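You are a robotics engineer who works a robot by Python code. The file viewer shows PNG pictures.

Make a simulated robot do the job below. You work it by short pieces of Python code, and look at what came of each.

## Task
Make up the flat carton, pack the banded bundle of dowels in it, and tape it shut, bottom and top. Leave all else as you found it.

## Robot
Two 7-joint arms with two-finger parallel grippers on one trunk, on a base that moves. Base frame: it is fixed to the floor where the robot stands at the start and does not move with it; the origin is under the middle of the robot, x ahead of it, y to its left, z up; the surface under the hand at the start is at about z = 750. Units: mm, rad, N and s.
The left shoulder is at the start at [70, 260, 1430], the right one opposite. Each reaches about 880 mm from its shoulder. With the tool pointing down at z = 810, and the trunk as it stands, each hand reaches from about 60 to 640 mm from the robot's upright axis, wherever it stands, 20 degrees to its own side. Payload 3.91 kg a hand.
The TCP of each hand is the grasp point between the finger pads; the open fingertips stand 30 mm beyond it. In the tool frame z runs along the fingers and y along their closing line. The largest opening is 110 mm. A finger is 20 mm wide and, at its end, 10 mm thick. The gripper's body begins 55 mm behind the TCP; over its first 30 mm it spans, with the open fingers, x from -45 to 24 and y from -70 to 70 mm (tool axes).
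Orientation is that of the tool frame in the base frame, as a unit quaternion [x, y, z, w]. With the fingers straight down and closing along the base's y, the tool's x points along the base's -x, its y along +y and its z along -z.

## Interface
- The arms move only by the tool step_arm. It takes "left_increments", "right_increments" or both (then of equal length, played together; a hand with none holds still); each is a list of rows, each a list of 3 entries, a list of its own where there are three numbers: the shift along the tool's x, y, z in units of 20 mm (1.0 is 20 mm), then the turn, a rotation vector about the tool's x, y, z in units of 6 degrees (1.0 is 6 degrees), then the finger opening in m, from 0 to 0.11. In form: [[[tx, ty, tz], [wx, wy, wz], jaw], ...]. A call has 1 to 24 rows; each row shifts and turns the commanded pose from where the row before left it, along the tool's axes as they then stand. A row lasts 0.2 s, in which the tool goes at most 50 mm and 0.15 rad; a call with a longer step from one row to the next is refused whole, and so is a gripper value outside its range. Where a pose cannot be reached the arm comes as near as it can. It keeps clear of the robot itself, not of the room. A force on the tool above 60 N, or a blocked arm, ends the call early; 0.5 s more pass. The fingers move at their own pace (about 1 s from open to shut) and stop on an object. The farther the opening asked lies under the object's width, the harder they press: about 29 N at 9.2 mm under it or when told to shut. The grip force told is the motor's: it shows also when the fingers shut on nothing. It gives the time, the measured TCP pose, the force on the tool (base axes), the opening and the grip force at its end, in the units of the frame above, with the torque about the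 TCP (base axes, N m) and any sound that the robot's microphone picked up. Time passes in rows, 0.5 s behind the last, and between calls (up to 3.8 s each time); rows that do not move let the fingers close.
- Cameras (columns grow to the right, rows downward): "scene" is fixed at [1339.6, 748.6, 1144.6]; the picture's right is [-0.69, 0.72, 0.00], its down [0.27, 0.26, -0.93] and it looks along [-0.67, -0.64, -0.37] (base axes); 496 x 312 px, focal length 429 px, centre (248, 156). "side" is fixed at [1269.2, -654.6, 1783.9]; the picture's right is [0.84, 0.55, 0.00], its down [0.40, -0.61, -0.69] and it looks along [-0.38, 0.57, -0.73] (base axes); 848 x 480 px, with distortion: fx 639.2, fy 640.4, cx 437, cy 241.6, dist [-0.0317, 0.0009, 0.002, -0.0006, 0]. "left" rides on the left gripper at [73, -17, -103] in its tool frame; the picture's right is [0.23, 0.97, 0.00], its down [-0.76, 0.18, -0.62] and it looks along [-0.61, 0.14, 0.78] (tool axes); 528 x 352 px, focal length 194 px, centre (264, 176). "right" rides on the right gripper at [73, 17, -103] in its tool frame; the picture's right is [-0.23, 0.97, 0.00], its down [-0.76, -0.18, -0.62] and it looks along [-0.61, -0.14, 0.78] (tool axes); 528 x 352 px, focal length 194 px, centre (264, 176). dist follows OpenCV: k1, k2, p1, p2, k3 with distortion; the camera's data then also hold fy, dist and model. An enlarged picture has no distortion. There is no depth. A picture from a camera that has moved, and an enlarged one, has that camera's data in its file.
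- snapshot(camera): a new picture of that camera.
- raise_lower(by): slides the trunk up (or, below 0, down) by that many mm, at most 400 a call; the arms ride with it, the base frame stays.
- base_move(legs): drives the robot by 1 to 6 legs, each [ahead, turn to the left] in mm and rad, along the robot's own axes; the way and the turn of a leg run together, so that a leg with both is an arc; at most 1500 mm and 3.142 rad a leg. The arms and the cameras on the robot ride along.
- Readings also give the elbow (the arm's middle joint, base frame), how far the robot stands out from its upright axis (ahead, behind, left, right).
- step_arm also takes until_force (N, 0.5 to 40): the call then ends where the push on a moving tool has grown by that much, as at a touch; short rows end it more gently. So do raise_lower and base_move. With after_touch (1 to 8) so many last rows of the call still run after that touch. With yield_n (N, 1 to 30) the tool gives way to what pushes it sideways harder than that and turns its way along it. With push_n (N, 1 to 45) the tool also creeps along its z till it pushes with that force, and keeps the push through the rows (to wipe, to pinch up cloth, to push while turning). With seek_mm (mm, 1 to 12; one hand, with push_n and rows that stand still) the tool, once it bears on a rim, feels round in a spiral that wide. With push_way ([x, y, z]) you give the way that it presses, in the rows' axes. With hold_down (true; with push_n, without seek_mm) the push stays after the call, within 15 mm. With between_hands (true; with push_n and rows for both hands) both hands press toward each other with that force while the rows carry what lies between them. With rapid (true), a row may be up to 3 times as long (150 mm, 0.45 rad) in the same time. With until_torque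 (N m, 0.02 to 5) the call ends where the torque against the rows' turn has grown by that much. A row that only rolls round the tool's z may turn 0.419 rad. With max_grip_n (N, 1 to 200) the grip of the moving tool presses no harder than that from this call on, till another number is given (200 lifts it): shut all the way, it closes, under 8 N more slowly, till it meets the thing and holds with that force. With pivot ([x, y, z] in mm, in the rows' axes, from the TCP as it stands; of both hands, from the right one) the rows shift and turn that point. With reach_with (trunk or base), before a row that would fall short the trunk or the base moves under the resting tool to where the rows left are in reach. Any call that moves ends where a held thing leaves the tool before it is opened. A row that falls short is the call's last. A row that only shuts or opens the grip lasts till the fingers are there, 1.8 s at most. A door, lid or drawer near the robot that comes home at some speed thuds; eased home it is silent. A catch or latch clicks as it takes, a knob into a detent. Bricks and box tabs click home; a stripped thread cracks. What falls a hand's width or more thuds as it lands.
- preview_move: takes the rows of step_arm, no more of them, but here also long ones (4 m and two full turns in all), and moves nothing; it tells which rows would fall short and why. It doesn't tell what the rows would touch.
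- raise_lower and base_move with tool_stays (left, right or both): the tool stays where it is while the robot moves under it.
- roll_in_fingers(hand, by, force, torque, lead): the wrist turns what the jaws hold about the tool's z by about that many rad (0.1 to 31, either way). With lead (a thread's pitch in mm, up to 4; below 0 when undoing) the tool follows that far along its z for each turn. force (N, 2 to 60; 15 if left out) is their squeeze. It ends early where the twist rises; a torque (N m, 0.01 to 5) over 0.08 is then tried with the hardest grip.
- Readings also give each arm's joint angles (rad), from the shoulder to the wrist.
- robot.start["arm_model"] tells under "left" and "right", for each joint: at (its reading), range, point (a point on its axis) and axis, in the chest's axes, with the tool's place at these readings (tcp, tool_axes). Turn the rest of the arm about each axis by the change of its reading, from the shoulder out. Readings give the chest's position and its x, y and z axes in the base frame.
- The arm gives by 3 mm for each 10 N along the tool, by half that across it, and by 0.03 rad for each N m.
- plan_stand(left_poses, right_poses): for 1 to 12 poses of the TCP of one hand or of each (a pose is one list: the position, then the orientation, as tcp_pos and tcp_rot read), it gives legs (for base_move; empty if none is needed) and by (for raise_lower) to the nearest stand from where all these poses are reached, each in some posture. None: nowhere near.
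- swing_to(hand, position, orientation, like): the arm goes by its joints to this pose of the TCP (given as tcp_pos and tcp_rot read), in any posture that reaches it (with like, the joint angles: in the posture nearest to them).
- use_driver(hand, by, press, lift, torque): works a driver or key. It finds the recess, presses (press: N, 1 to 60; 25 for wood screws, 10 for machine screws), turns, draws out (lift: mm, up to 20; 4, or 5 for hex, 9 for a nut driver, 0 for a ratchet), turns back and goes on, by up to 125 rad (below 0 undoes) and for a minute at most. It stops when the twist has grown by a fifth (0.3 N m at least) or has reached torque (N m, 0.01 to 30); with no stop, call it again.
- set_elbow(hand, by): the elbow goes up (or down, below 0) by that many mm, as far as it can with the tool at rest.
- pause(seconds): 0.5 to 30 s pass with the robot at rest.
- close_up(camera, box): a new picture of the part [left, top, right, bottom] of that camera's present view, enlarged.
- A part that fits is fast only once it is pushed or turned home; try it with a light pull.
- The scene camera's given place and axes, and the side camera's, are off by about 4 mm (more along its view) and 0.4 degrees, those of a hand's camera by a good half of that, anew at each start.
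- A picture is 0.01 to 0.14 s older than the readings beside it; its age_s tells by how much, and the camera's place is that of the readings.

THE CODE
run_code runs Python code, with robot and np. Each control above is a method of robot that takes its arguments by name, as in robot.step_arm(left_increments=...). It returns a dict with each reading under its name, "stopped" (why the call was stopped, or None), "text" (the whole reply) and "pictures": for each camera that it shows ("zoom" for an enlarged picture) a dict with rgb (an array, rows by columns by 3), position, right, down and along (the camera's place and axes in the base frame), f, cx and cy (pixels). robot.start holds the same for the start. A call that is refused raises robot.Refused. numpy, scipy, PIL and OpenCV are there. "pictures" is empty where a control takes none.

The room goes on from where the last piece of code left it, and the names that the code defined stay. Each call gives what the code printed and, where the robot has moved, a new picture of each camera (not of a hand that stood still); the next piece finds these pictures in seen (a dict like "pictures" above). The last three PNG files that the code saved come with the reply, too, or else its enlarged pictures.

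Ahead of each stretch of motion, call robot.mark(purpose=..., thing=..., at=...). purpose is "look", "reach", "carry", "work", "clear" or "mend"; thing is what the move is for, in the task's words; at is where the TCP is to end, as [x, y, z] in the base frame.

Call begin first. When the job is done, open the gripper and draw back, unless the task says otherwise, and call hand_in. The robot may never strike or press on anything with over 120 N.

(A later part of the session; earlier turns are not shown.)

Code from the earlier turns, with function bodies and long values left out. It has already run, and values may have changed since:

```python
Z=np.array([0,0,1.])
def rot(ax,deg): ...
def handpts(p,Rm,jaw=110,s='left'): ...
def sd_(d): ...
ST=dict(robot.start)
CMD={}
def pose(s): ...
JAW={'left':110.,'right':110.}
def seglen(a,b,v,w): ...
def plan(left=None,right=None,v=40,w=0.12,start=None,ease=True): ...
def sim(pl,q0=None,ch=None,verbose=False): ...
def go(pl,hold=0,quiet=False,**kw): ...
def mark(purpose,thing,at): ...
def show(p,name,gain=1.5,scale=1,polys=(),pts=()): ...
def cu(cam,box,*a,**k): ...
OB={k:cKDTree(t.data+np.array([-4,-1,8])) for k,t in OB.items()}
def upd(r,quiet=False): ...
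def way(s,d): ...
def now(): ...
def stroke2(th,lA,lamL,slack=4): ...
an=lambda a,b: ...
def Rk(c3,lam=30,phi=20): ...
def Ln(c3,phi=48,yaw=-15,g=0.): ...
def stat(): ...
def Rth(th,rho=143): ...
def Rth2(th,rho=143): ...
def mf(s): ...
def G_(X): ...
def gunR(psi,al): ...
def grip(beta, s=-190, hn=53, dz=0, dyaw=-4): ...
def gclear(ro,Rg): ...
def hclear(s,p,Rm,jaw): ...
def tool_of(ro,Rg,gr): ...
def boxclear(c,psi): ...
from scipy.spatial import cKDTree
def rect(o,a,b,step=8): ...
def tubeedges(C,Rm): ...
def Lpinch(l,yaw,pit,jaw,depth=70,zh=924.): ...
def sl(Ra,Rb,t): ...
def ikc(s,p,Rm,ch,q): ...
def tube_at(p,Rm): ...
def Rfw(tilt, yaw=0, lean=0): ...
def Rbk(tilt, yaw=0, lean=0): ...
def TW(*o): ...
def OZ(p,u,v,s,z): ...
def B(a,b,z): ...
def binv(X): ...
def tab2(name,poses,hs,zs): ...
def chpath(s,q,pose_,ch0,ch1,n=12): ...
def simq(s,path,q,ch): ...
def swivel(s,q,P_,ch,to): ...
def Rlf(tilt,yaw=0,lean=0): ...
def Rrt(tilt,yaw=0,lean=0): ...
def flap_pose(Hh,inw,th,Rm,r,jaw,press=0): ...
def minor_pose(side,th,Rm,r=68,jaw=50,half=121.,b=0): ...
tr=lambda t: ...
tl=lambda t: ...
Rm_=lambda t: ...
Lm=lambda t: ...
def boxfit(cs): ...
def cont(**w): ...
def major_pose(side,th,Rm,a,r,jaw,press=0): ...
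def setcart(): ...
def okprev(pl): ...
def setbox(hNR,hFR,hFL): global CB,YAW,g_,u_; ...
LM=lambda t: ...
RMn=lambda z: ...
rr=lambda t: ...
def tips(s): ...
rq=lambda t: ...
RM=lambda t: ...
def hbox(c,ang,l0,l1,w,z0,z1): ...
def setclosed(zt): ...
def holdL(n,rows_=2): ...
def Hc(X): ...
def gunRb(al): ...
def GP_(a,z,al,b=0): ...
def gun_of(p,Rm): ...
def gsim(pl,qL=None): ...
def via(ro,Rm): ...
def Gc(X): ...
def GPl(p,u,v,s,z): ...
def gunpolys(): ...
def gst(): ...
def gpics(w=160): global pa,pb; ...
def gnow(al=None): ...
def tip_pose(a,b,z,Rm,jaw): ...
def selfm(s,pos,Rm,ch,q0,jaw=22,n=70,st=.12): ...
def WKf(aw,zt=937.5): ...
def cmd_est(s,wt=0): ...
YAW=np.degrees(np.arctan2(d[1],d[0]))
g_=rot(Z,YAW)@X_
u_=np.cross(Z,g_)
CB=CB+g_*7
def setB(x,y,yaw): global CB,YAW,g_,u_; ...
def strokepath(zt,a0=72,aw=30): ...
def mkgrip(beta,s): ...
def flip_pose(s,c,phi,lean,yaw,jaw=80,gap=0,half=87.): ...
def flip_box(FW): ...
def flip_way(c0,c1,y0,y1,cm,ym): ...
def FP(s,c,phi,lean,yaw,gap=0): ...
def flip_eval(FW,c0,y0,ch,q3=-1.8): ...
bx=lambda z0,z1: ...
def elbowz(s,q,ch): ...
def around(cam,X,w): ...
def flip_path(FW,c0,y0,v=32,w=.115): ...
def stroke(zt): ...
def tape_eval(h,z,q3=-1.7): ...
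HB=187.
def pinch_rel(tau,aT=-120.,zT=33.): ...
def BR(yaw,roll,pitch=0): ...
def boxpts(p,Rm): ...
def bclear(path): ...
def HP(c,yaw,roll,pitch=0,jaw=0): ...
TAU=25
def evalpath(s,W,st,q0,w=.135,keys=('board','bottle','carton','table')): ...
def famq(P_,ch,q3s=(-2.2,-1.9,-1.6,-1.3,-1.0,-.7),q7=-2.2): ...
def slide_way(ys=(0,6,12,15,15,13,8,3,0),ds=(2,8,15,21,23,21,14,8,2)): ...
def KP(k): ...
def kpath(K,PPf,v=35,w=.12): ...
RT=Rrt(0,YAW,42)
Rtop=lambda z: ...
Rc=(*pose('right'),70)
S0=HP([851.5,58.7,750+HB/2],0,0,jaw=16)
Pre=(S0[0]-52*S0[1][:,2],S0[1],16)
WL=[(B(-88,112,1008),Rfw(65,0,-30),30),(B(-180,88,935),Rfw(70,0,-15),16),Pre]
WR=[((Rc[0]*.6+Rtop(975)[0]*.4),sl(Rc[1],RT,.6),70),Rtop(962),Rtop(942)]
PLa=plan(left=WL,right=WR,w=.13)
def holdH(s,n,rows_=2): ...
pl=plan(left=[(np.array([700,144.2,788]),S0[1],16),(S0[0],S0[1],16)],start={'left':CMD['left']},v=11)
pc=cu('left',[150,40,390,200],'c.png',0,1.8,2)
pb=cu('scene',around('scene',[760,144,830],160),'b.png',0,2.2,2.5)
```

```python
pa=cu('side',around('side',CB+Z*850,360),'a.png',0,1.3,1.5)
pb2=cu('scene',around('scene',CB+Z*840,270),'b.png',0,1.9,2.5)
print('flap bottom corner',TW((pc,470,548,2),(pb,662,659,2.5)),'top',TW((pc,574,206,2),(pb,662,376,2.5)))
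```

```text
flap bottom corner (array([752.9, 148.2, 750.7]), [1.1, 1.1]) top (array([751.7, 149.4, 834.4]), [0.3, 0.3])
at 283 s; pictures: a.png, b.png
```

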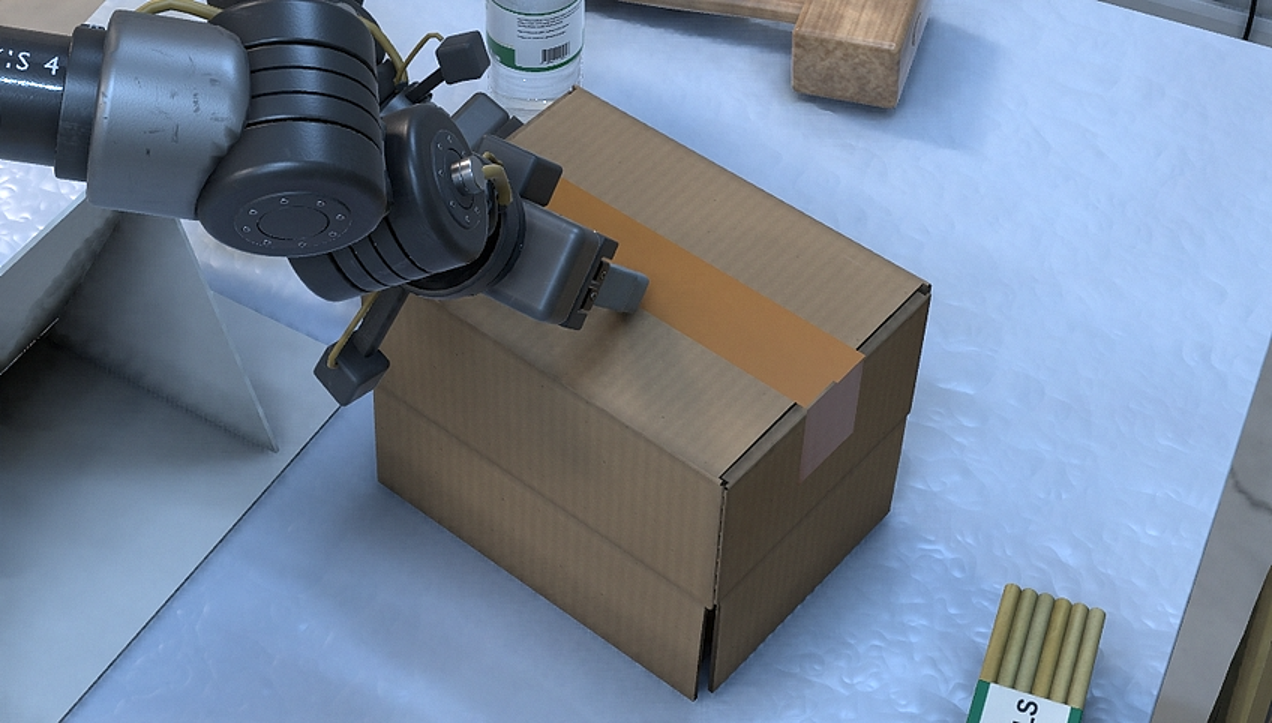

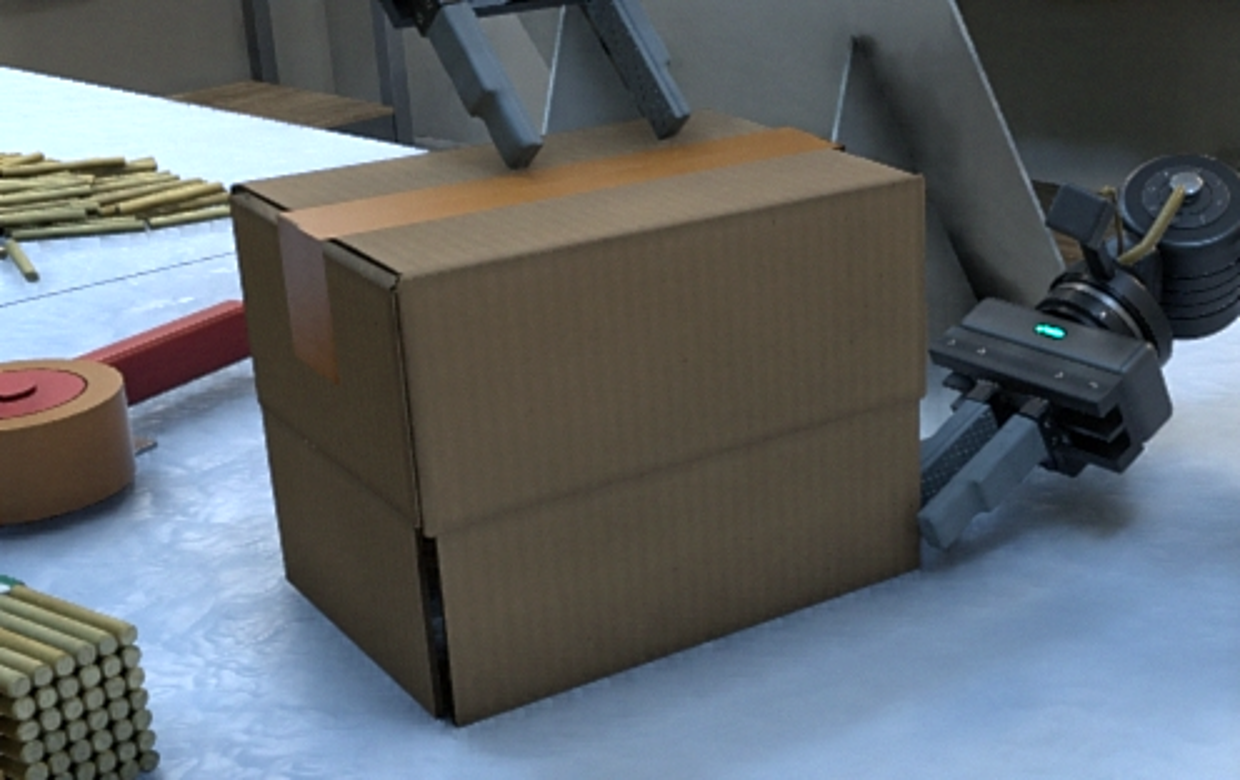

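```python
NL=OZ(pa,575,87,1.5,937.5); FL=OZ(pa,930,286,1.5,937.5); FR=OZ(pa,723,486,1.5,936); print(NL,FL,FR)
yw=np.degrees(np.arctan2(*(FL-NL)[[1,0]])); print(yw)
e=np.array([752.5,148.5,0]); c=e+rot(Z,yw)@np.array([117,-85.5,0]); setB(c[0],c[1],yw); setclosed(937); print(CB)
S0=HP([c[0],c[1],750+HB/2],yw,0,jaw=16); print(S0[0],hclear('left',*S0))
r=holdH('right',20,3)
tg=(S0[0]+g_*3-Z*3-u_*1.5,S0[1],16)
pl=plan(left=[tg],start={'left':CMD['left']},v=7,w=.04); r=go(pl)
pc=cu('left',[150,40,390,200],'c.png',0,1.8,2)
pb=cu('scene',around('scene',[760,144,830],160),'b.png',0,2.2,2.5)
```

```text
[749.9 150.5 937.5] [989.5 121.3 937.5] [965.9 -51.1 936. ]
-6.948359828999617
[858.297  49.474   0.   ]
[749.522 148.863 784.   ] {'board': 84, 'bottle': 51, 'mallet': 183, 'dowels': 311, 'carton': -7}
l [729.5 147.9 784.4] F [-3.7  2.2 -1. ] T [0.03 0.05 0.04] gap 15.4 0.1 q [ 0.66  0.18 -1.91  1.03  0.78 -0.74 -1.89]
r [824.4   7.2 966.7] F [ 3.1 -4.3 19.7] T [0.14 0.31 0.02] gap 70.4 0.0 q [ 1.2   0.3  -1.41  0.91 -0.92  0.28  0.68]
  | left_mean force: [-3.79, 2.38, -0.42] / right_mean force: [2.1, -4.09, 15.51]
l [749.  149.7 780.3] F [-3.1  0.5 -2.8] T [ 0.05  0.09 -0.06] gap 15.8 0.0 q [ 0.7   0.2  -1.91  0.98  0.65 -0.6  -1.83]
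r [826.5   7.3 966.9] F [ 1.5 -1.6 19.8] T [0.24 0.26 0.  ] gap 70.4 0.2 q [ 1.2   0.3  -1.41  0.91 -0.92  0.29  0.67]
   err l [-3.3  2.7 -0.7] 0.5 deg
at 285 s; pictures: scene, left, side, c.png, b.png
```

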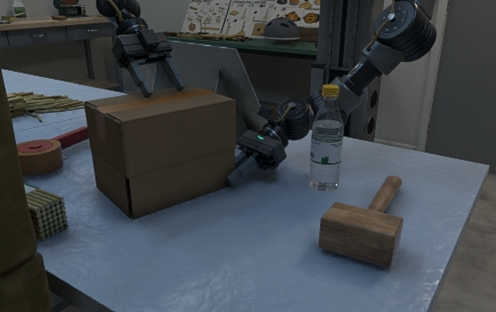

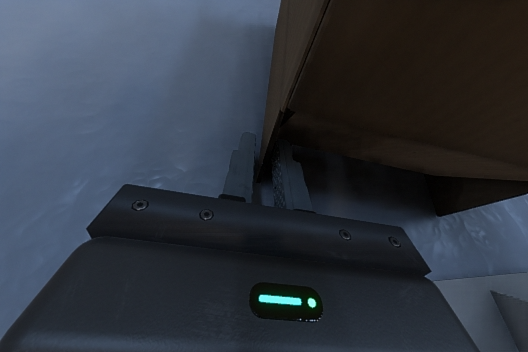

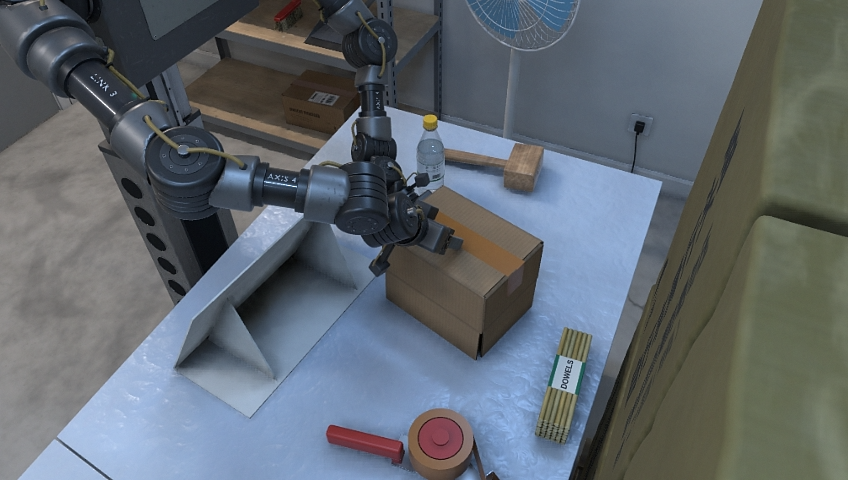

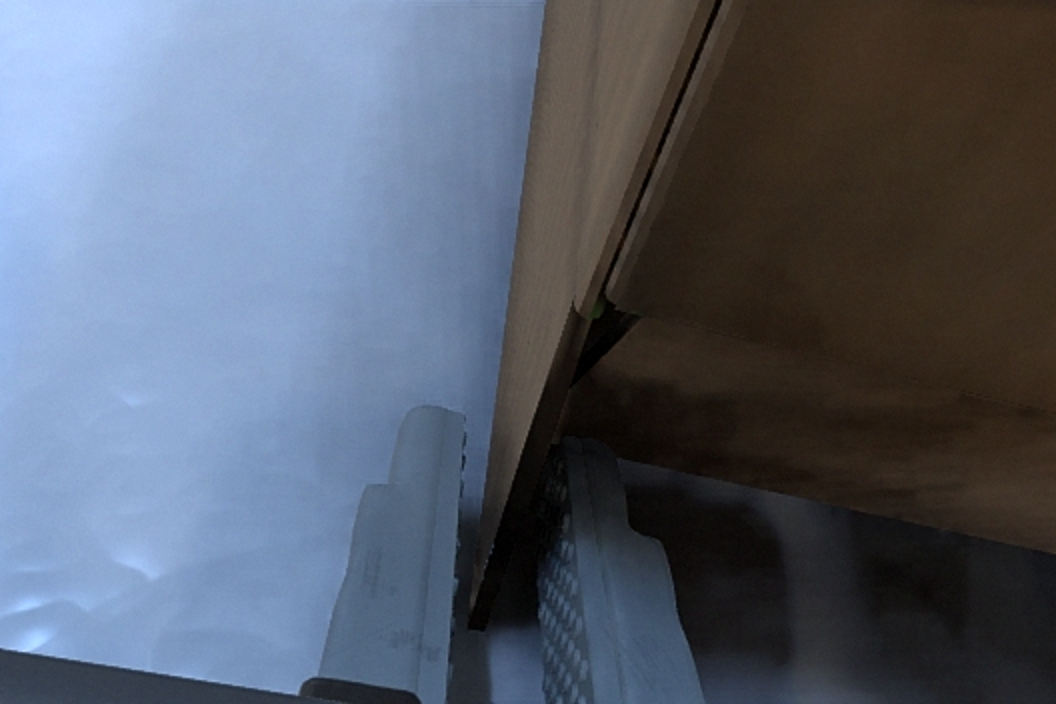

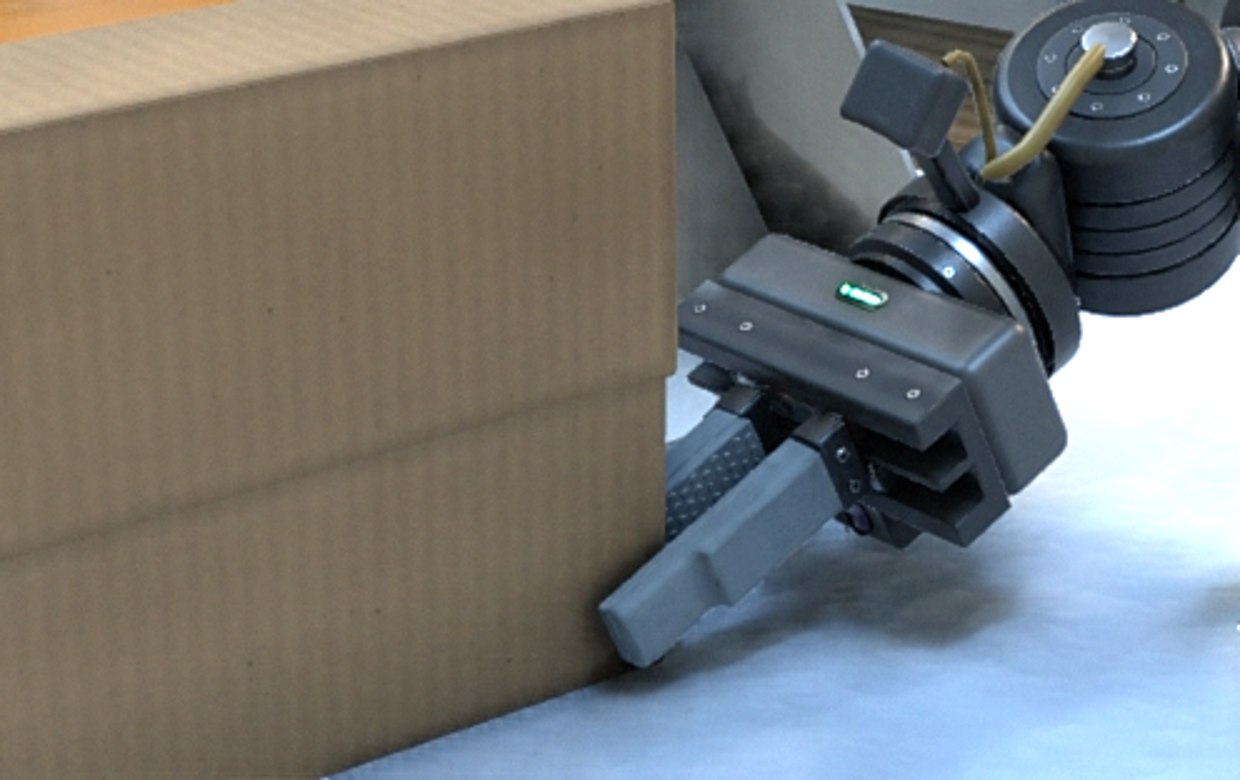

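```python
r=robot.step_arm(left_increments=[[[0,0,0],[0,0,0],0.]]); upd(r); JAW['left']=0
pL,RL=pose('left'); Rb=BR(YAW,0); cb=CB+Z*(750+HB/2)-g_*1
pr_=Rb.T@(pL-cb); pr_[1]=85.5; Rr_=pinch_rel(TAU)[1]; print(pr_)
YE=-16; PV=9
Pe=np.array([680,111,750+HB/2-pr_[2]]); print('end centre',Pe-BR(YE,180)@pr_,Pe)
dzE=242*sd_(PV)+30
K=[[*pL,YAW,0,0],[*(pL+[0,0,40]),YAW,0,0],[750,138,865,-2,-20,0],[755,115,905,5,-70,0],[755,105,945,2,-120,3],[725,108,975,-11,-162,7],[*(Pe+[14,-2,dzE]),YE,-180,PV]]
KK,pathL=kpath(K,KP)
RW_=Rfw(20,YE,12); Rwait=(np.array([800,-105,1075.]),RW_,40)
pR,RR=pose('right'); nR=3
pathR=[(pR,RR,70),(pR+[0,-3,14],RR,70),(pR+[0,-22,42],RR,70),(pR+[-3,-55,68],RR,70)]
pathL=[pathL[0]]*2+pathL
n=len(pathL)-len(pathR)
for i in range(1,n+1):
    t=min(1,i/20); t2=min(1,i/4); pathR.append((pathR[3][0]*(1-t2)+Rwait[0]*t2,sl(RR,RW_,t),70-30*t))
PLb={'left':pathL,'right':pathR}
sv=OB.pop('carton'); qq=sim(PLb); OB['carton']=sv
print({k:min(v[4:]) for k,v in bclear(pathL).items()})
print([round(min(np.linalg.norm(boxpts(*l[:2])-a,axis=1).min()-rr_ for a,rr_ in handpts(*r_,'right'))) for l,r_ in zip(pathL,pathR)])
okprev(PLb)
```

```text
l [749.3 150.1 780. ] F [-3.1  1.4  0.2] T [-0.2   0.1  -0.06] gap 2.7 29.1 q [ 0.7   0.2  -1.91  0.98  0.66 -0.58 -1.82]
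r [826.1   5.8 967.3] F [ 1.3 -3.  20.2] T [ 0.18  0.23 -0.08] gap 70.4 0.3 q [ 1.2   0.3  -1.41  0.91 -0.92  0.29  0.67]
  | left_mean force: [-3.05, 0.82, -1.17] / right_mean force: [1.84, -2.75, 20.0]
[-119.37   85.5   -63.5 ]
end centre [818.313 160.285 843.5  ] [680. 111. 907.]
sim left 32 rows err 0 margin 0.60 {'board': 23, 'bottle': 35, 'mallet': 152, 'dowels': 311, 'table': 9} end [ 0.22  0.23 -1.07  1.46  0.72  0.24  0.38]
sim right 32 rows err 0 margin 0.25 {'board': 125, 'bottle': 287, 'mallet': 406, 'dowels': 259, 'table': 204} end [ 1.6   0.48 -1.73  1.67 -1.21 -0.33 -0.06]
   arm-arm 168
{'table': 32, 'board': 63, 'bottle': 58, 'mallet': 108, 'dowels': 97}
[5, 18, 45, 58, 48, 41, 59, 89, 95, 98, 96, 89, 82, 83, 92, 106, 124, 142, 157, 169, 176, 180, 181, 178, 174, 171, 168, 165, 164, 162, 161, 159, 158]
preview: every row is in reach
at 286 s; pictures: scene, left, side
```

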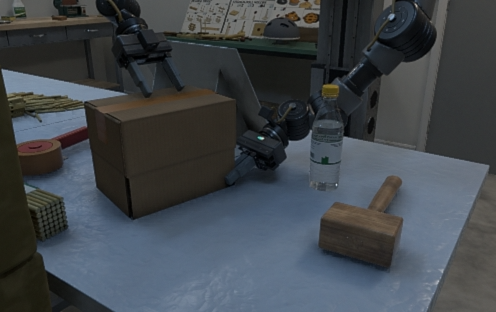

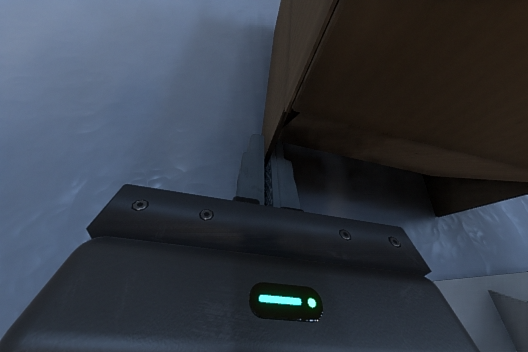

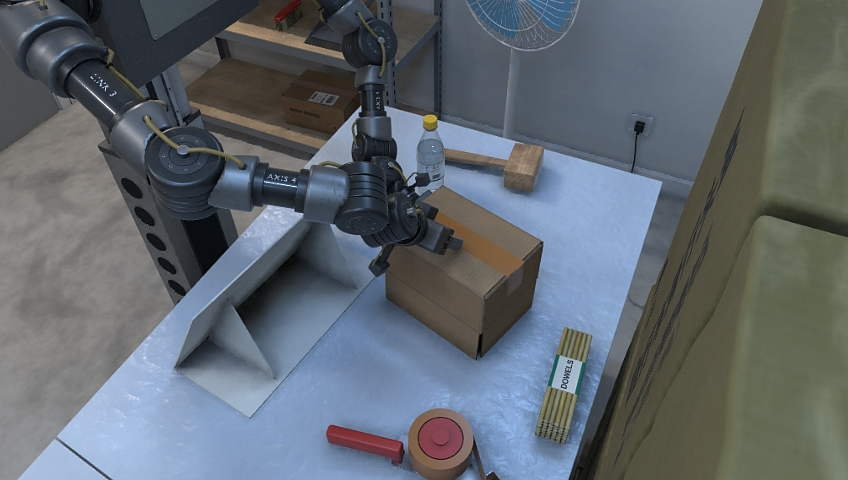

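```python
mark('carry','carton',Pe)
r=go({s:PLb[s][:7] for s in PLb}); now()
def boxpolys():
    p,Rm=pose('left'); Rb=Rm@Rr_.T; c=p-Rb@pr_
    return [[c+Rb@np.array([a*122,b*87,z]) for a,b in ((-1,-1),(1,-1),(1,1),(-1,1))] for z in (-HB/2,HB/2)],c
P_,c=boxpolys(); pb=cu('scene',around('scene',c,300),'b.png',0,1.9,2.5); show(pb,'b.png',1.9,2.5,polys=P_)
```

```text
l [753.2 144.6 855.1] F [ 0.9  0.2 -0.2] T [ 0.07  0.15 -0.01] gap 2.3 29.6 q [ 0.77  0.33 -1.82  1.34  0.65 -0.72 -1.82]
r [ 803.6  -86.1 1053.4] F [-0.2  0.4  0.2] T [ 0.02  0.   -0.01] gap 67.7 0.1 q [ 1.34  0.57 -1.38  1.33 -1.13  0.2   0.64]
   err l [3.6 1.1 2.5] 0.3 deg
   err r [ -2.2   5.  -11.7] 1.0 deg
{'left': {'board': 81, 'bottle': 50, 'mallet': 177, 'dowels': 310, 'carton': -4, 'table': 82}, 'right': {'board': 122, 'bottle': 377, 'mallet': 519, 'dowels': 339, 'carton': 98, 'table': 269}}
at 288 s; pictures: scene, right, left, side, b.png
```

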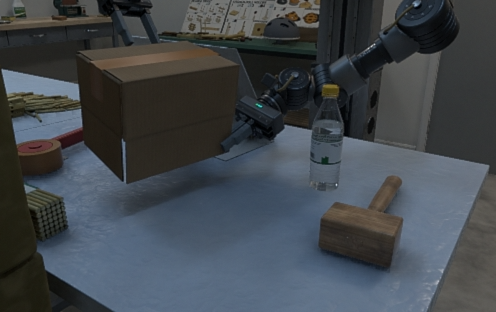

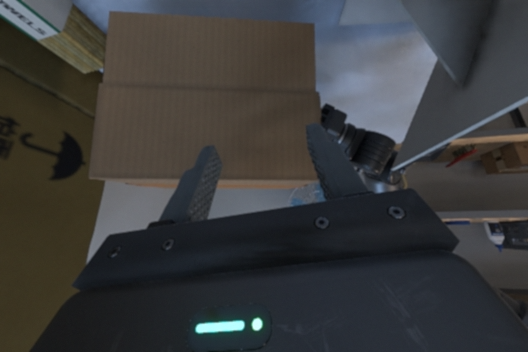

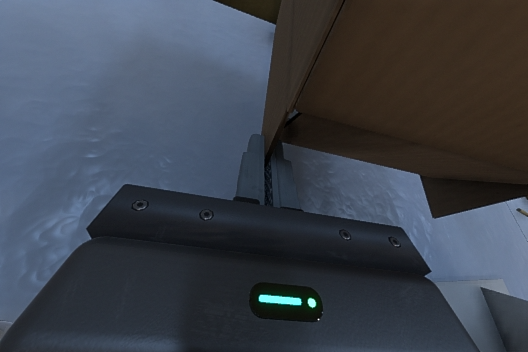

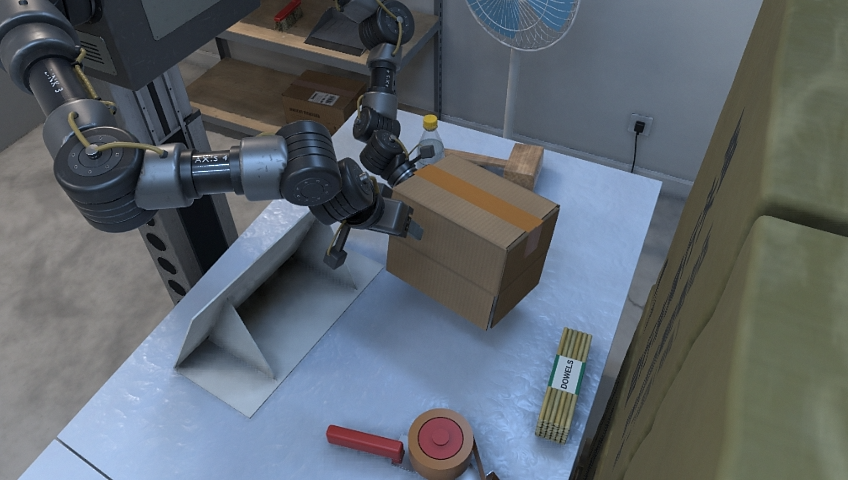

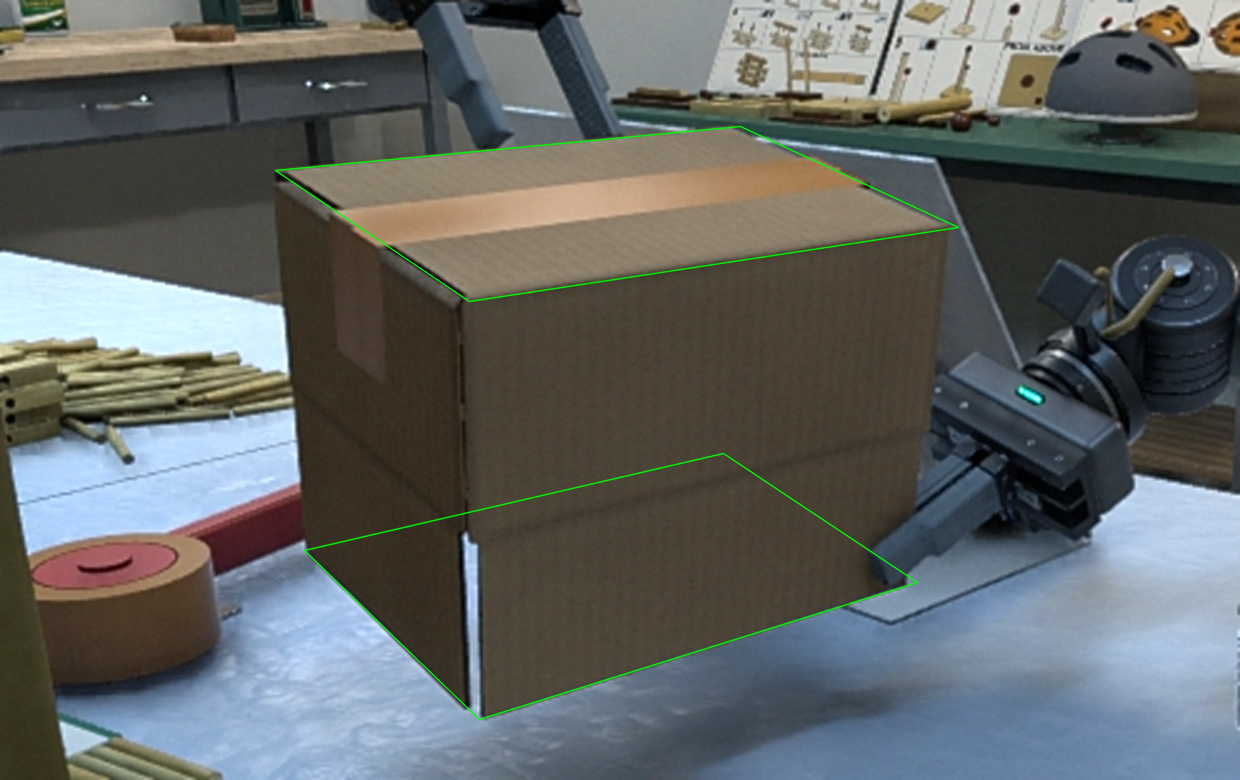

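```python
pl={s:[(*pose(s),JAW[s])]+PLb[s][7:] for s in PLb}
print(max(seglen((*a[:2],0),(*b[:2],0),49,.147) for s in pl for a,b in zip(pl[s][:-1],pl[s][1:])))
r=go(pl); now()
P_,c=boxpolys(); pb=cu('scene',around('scene',c,330),'b.png',0,1.9,2.5); show(pb,'b.png',1.9,2.5,polys=P_)
pa=cu('side',around('side',c-[50,0,0],380),'a.png',0,1.3,1.5); show(pa,'a.png',1.3,1.5,polys=P_)
```

```text
1.0433996997064376
Traceback (most recent call last):
  File "code198", line 4, in <module>
    r=go(pl); now()
  File "code14", line 66, in go
    r=robot.step_arm(**{s+'_increments':x[a:b] for s,x in RW.items()},**kw); upd(r,quiet or (b<N and not r['stopped']))
Refused: row 1 steps farther than a row can; nothing moved
at 288 s; pictures: scene, side
```

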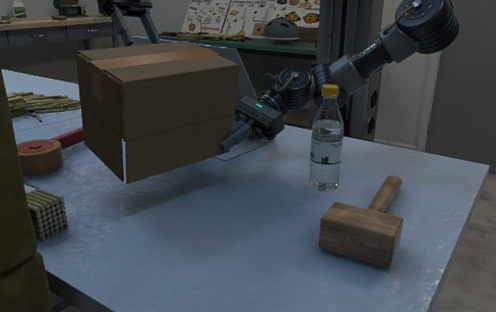

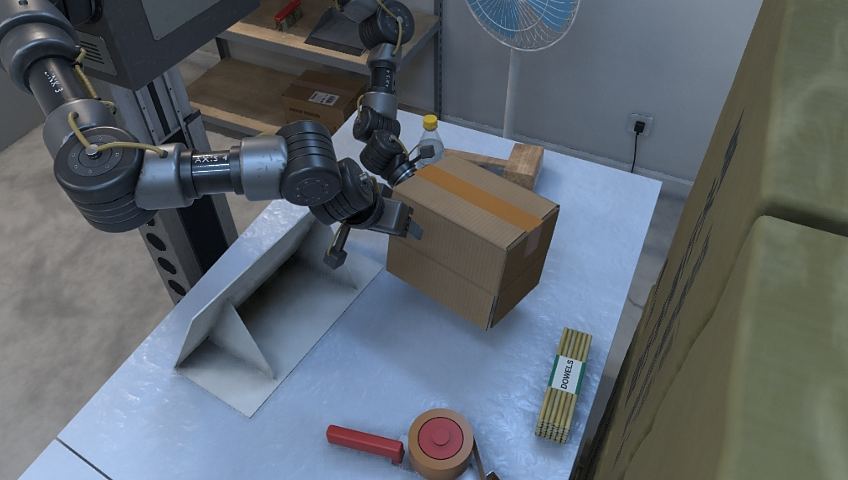

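```python
def mid(a,b,t=.5): return (a[0]*(1-t)+b[0]*t,sl(a[1],b[1],t),a[2]*(1-t)+b[2]*t)
pl={s:[p[0],mid(p[0],p[1],.4)]+p[1:] for s,p in pl.items()}
m_=max(seglen((*a[:2],0),(*b[:2],0),49,.149) for s in pl for a,b in zip(pl[s][:-1],pl[s][1:])); print(m_)
if m_<=1:
    r=go(pl); now()
    P_,c=boxpolys(); pb=cu('scene',around('scene',c,330),'b.png',0,1.9,2.5); show(pb,'b.png',1.9,2.5,polys=P_)
    pa=cu('side',around('side',c-[50,0,0],380),'a.png',0,1.3,1.5); show(pa,'a.png',1.3,1.5,polys=P_)
```

```text
0.7993711547139412
l [693.6 107.4 974.9] F [ 0.3  0.1 -2. ] T [-0.1   0.17 -0.04] gap 2.4 29.2 q [ 0.23  0.24 -1.1   1.46  0.76  0.24  0.39]
r [ 800.7 -108.1 1077. ] F [ 0.1 -0.3 -0.1] T [-0.01  0.02 -0.02] gap 39.9 0.1 q [ 1.6   0.49 -1.72  1.68 -1.22 -0.33 -0.05]
   err l [-0.4 -1.6  0. ] 0.4 deg
   err r [ 0.7 -3.1  2. ] 0.5 deg
{'left': {'board': 23, 'bottle': 78, 'mallet': 223, 'dowels': 393, 'carton': 40, 'table': 98}, 'right': {'board': 140, 'bottle': 400, 'mallet': 537, 'dowels': 374, 'carton': 122, 'table': 291}}
at 294 s; pictures: scene, right, left, side, b.png, a.png
```

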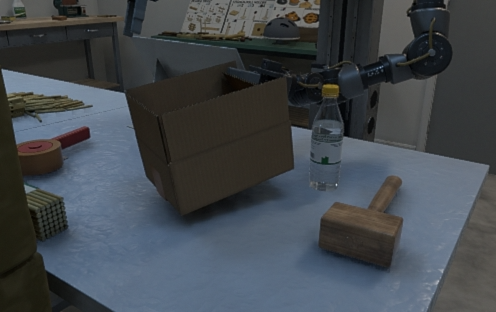

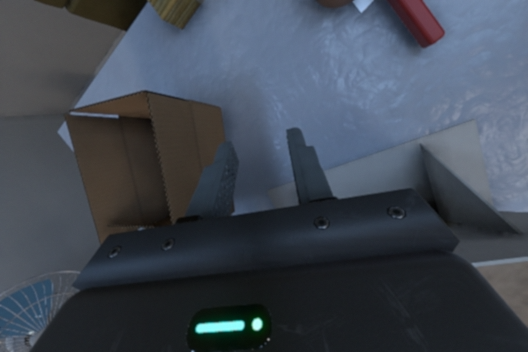

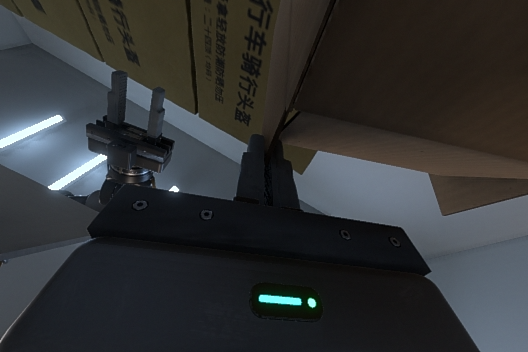

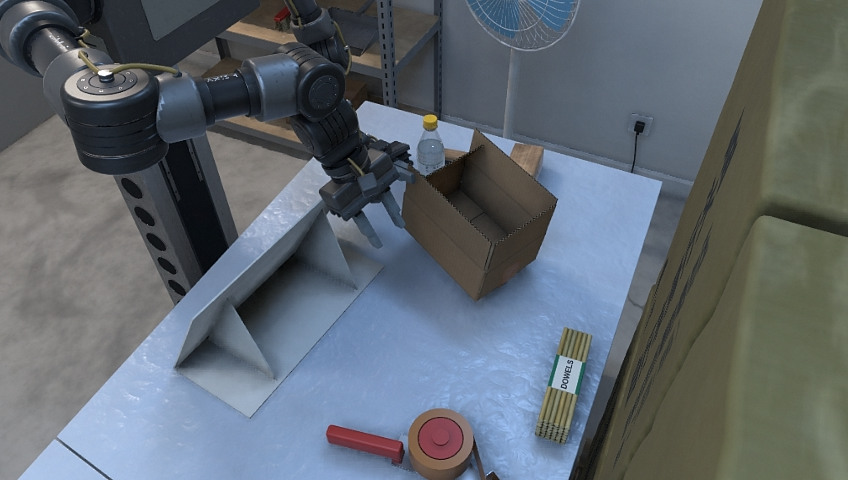

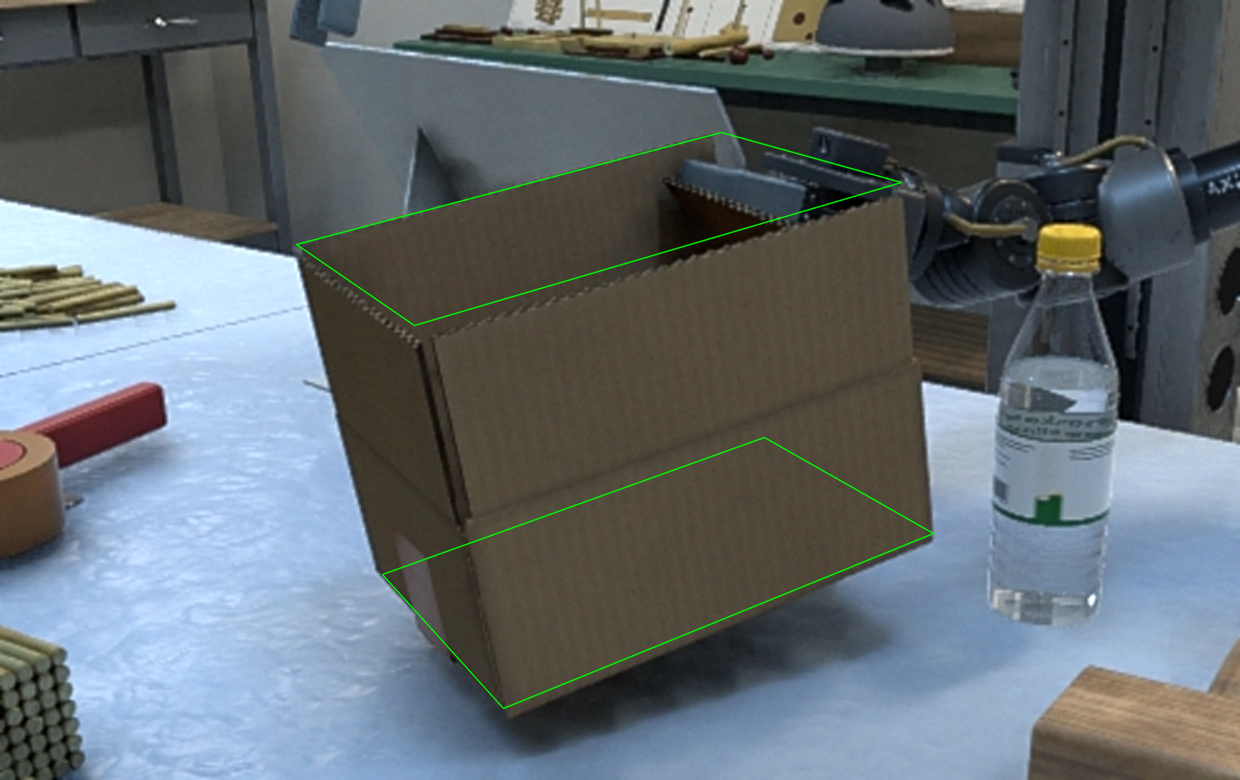

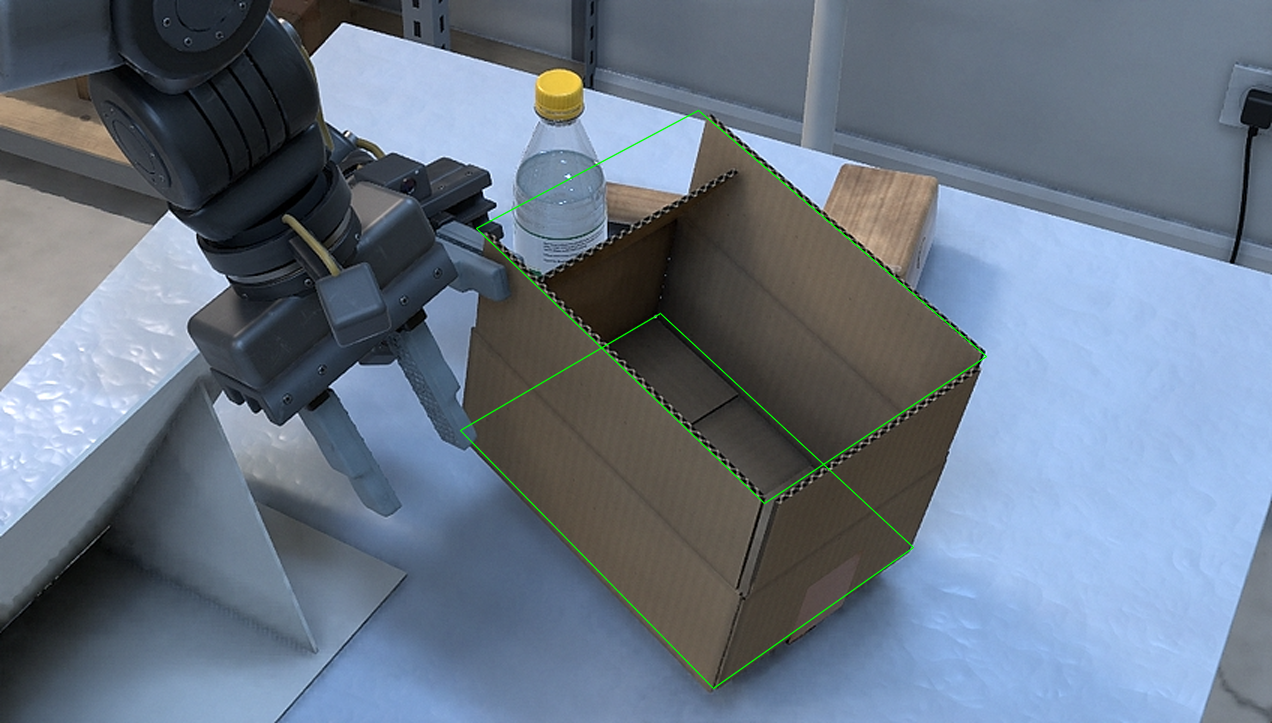

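```python
ce=Pe-BR(YE,180)@pr_; setB(ce[0],ce[1],YE)
def setopen(): OB['carton']=cKDTree(np.vstack([rect(B(-117,sy*85.5,750),g_*234,Z*187) for sy in (-1,1)]+[rect(B(sx*121,-82,750),u_*164,Z*183) for sx in (-1,1)]))
setopen()
RPn=Rfw(22,YE,0); Rab=(B(5,-85.5,985),RPn,26)
pl=plan(left=[KP([*(Pe+[4,0,32]),YE,-180,7.5]),KP([*(Pe+[0,0,1]),YE,-180,7])],right=[(B(0,-140,1030),sl(RW_,RPn,.7),30),Rab],v=28); 
pl['left']=plan(left=[KP([*(Pe+[4,0,32]),YE,-180,7.5]),KP([*(Pe+[0,0,1]),YE,-180,7])],v=8.5)['left']; print(len(pl['left']),len(pl['right']))
n=max(len(p) for p in pl.values()); pl={s:p+[p[-1]]*(n-len(p)) for s,p in pl.items()}
sim(pl); r=go(pl); now()
P_=bx(750,937); pb=cu('scene',around('scene',B(0,0,850),300),'b.png',0,1.9,2.5); show(pb,'b.png',1.9,2.5,polys=P_)
pa=cu('side',around('side',B(0,0,870),360),'a.png',0,1.3,1.5); show(pa,'a.png',1.3,1.5,polys=P_)
```

```text
11 10
sim left 10 rows err 0 margin 0.54 {'board': 23, 'bottle': 64, 'mallet': 199, 'dowels': 385, 'carton': -5, 'table': 29} end [ 0.19  0.14 -1.06  1.16  0.8   0.5   0.5 ]
sim right 10 rows err 0 margin 0.13 {'board': 94, 'bottle': 207, 'mallet': 343, 'dowels': 299, 'carton': 24, 'table': 204} end [ 1.46 -0.2  -1.89  0.89 -1.25 -0.28 -0.04]
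   arm-arm 98
l [678.8 110.9 908.5] F [-1.  -0.2  3.8] T [-0.09 -0.49  0.06] gap 2.3 29.4 q [ 0.18  0.14 -1.04  1.15  0.79  0.52  0.5 ]
r [801.4  76.6 984.7] F [-0.3  0.8 -0.3] T [-0.02  0.04  0.  ] gap 25.0 0.1 q [ 1.49 -0.23 -2.    0.88 -1.19 -0.18 -0.01]
   err l [-1.2 -0.1  0.5] 0.8 deg
   err r [ 1.8 -0.1 -0.3] 0.4 deg
{'left': {'board': 34, 'bottle': 64, 'mallet': 199, 'dowels': 388, 'carton': -2, 'table': 30}, 'right': {'board': 107, 'bottle': 206, 'mallet': 342, 'dowels': 299, 'carton': 22, 'table': 204}}
at 297 s; pictures: scene, right, left, side, b.png, a.png
```

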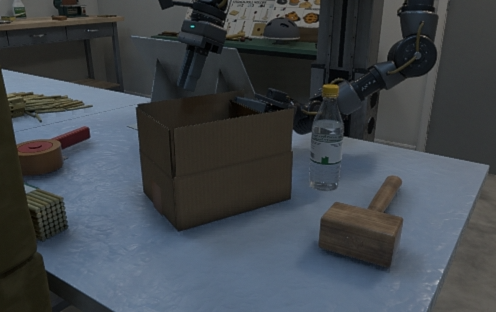

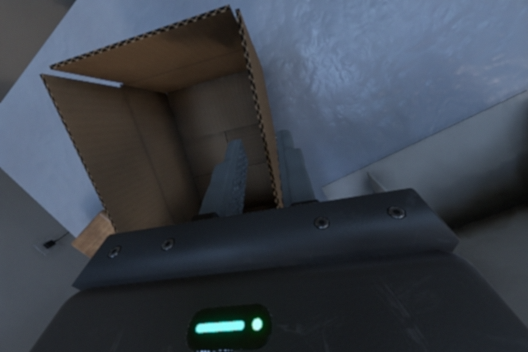

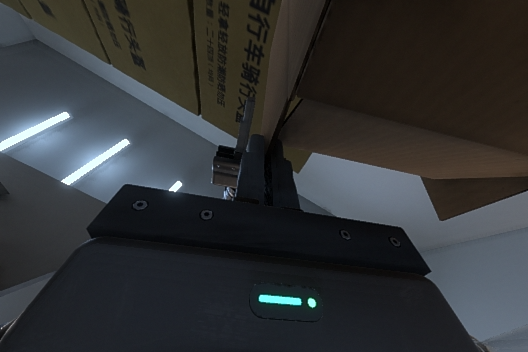

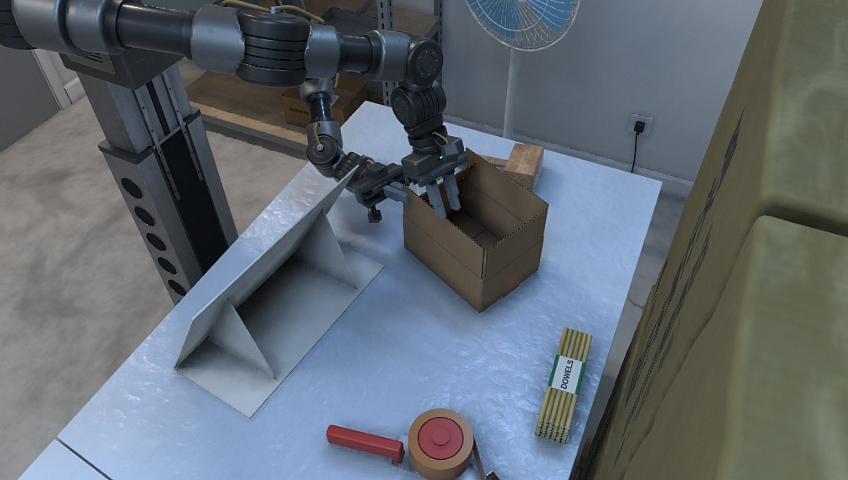

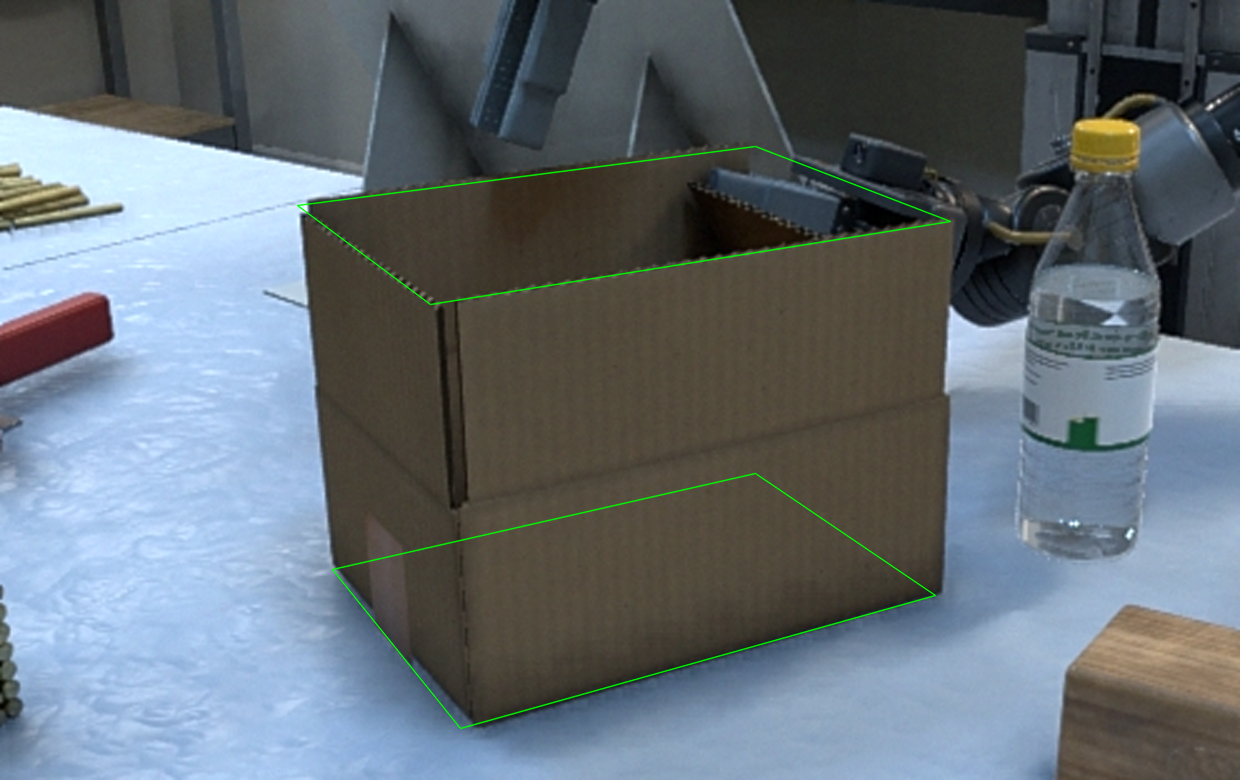

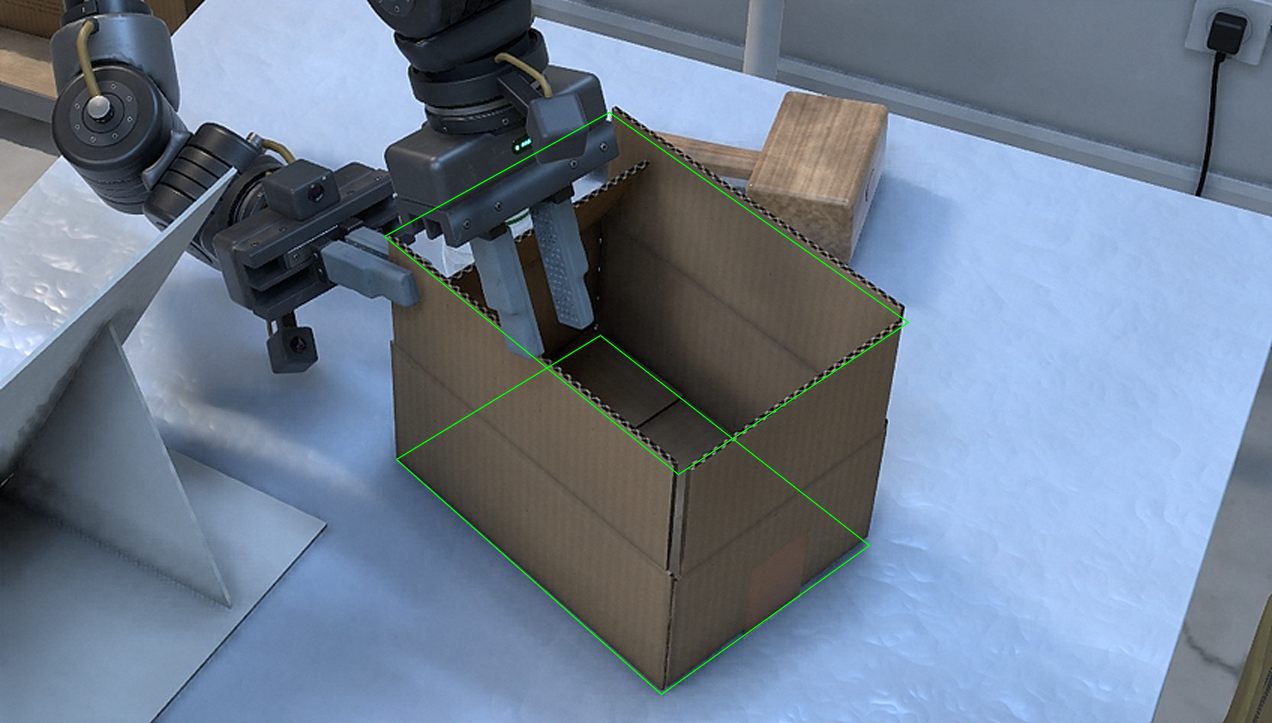

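```python
Rp=(B(5,-85,932),RPn,22)
mark('reach','carton flap',Rp[0])
pl=plan(right=[Rp],v=22); sim(pl); r=go(pl)
r=robot.step_arm(right_increments=[[[0,0,0],[0,0,0],0.]]); upd(r); JAW['right']=0
if 1.5<ST['right_finger_gap']<5:
    pL,RL=pose('left'); mark('clear','carton',pL-g_*50)
    r=robot.step_arm(left_increments=[[[0,0,0],[0,0,0],.016]]); upd(r,True); JAW['left']=16
    pl=plan(left=[(pL-g_*30+u_*2,RL,16),(pL-g_*52+u_*14+Z*3,RL,16)],v=16); sim(pl); r=go(pl); now()
    pb=cu('scene',around('scene',B(0,0,850),300),'b.png',0,1.9,2.5)
    pa=cu('side',around('side',B(0,0,870),330),'a.png',0,1.3,1.5)
```

```text
sim right 4 rows err 0 margin 0.13 {'board': 96, 'bottle': 191, 'mallet': 314, 'dowels': 277, 'carton': 10, 'table': 151} end [ 1.39 -0.27 -2.07  0.75 -1.11 -0.19 -0.06]
   arm-arm 56
l [678.9 110.9 908.5] F [-1.2  0.8  3.5] T [-0.06 -0.55  0.04] gap 2.3 29.0 q [ 0.18  0.14 -1.04  1.15  0.79  0.52  0.5 ]
r [797.8  78.6 930.7] F [0.3 0.5 0.8] T [0.   0.02 0.  ] gap 22.1 0.1 q [ 1.39 -0.27 -2.06  0.75 -1.11 -0.2  -0.06]
   err r [-1.9  1.4 -1.3] 0.1 deg
l [679.3 111.4 908.5] F [-1.3  1.5  3.9] T [-0.05 -0.28  0.11] gap 2.3 29.9 q [ 0.18  0.14 -1.04  1.15  0.79  0.52  0.5 ]
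r [797.3  78.1 930.9] F [ 0.2 -2.   0.7] T [ 0.03 -0.02  0.18] gap 3.0 29.1 q [ 1.39 -0.27 -2.06  0.76 -1.11 -0.2  -0.06]
  | left_mean force: [-1.57, 0.86, 4.1] / right_mean force: [-0.19, -0.63, 0.4]
  | left_mean force: [-1.39, -0.96, 1.58] / right_mean force: [0.73, 0.43, 0.49]
sim left 5 rows err 0 margin 0.55 {'board': 33, 'bottle': 51, 'mallet': 185, 'dowels': 394, 'carton': -5, 'table': 29} end [ 0.1   0.25 -1.07  1.32  0.83  0.5   0.48]
   arm-arm 61
l [633.4 140.3 909.8] F [1.  0.5 0.6] T [-0.03  0.02  0.02] gap 15.8 0.0 q [ 0.09  0.26 -1.06  1.33  0.81  0.49  0.47]
r [798.6  79.  931.6] F [0.6 0.5 0.9] T [ 0.05 -0.09 -0.06] gap 2.6 29.0 q [ 1.39 -0.27 -2.06  0.76 -1.11 -0.2  -0.05]
   err l [ 0.2  1.1 -1.7] 0.7 deg
{'left': {'board': 54, 'bottle': 50, 'mallet': 183, 'dowels': 434, 'carton': 21, 'table': 31}, 'right': {'board': 95, 'bottle': 190, 'mallet': 313, 'dowels': 280, 'carton': 0, 'table': 151}}
at 302 s; pictures: scene, right, left, side, b.png, a.png
```

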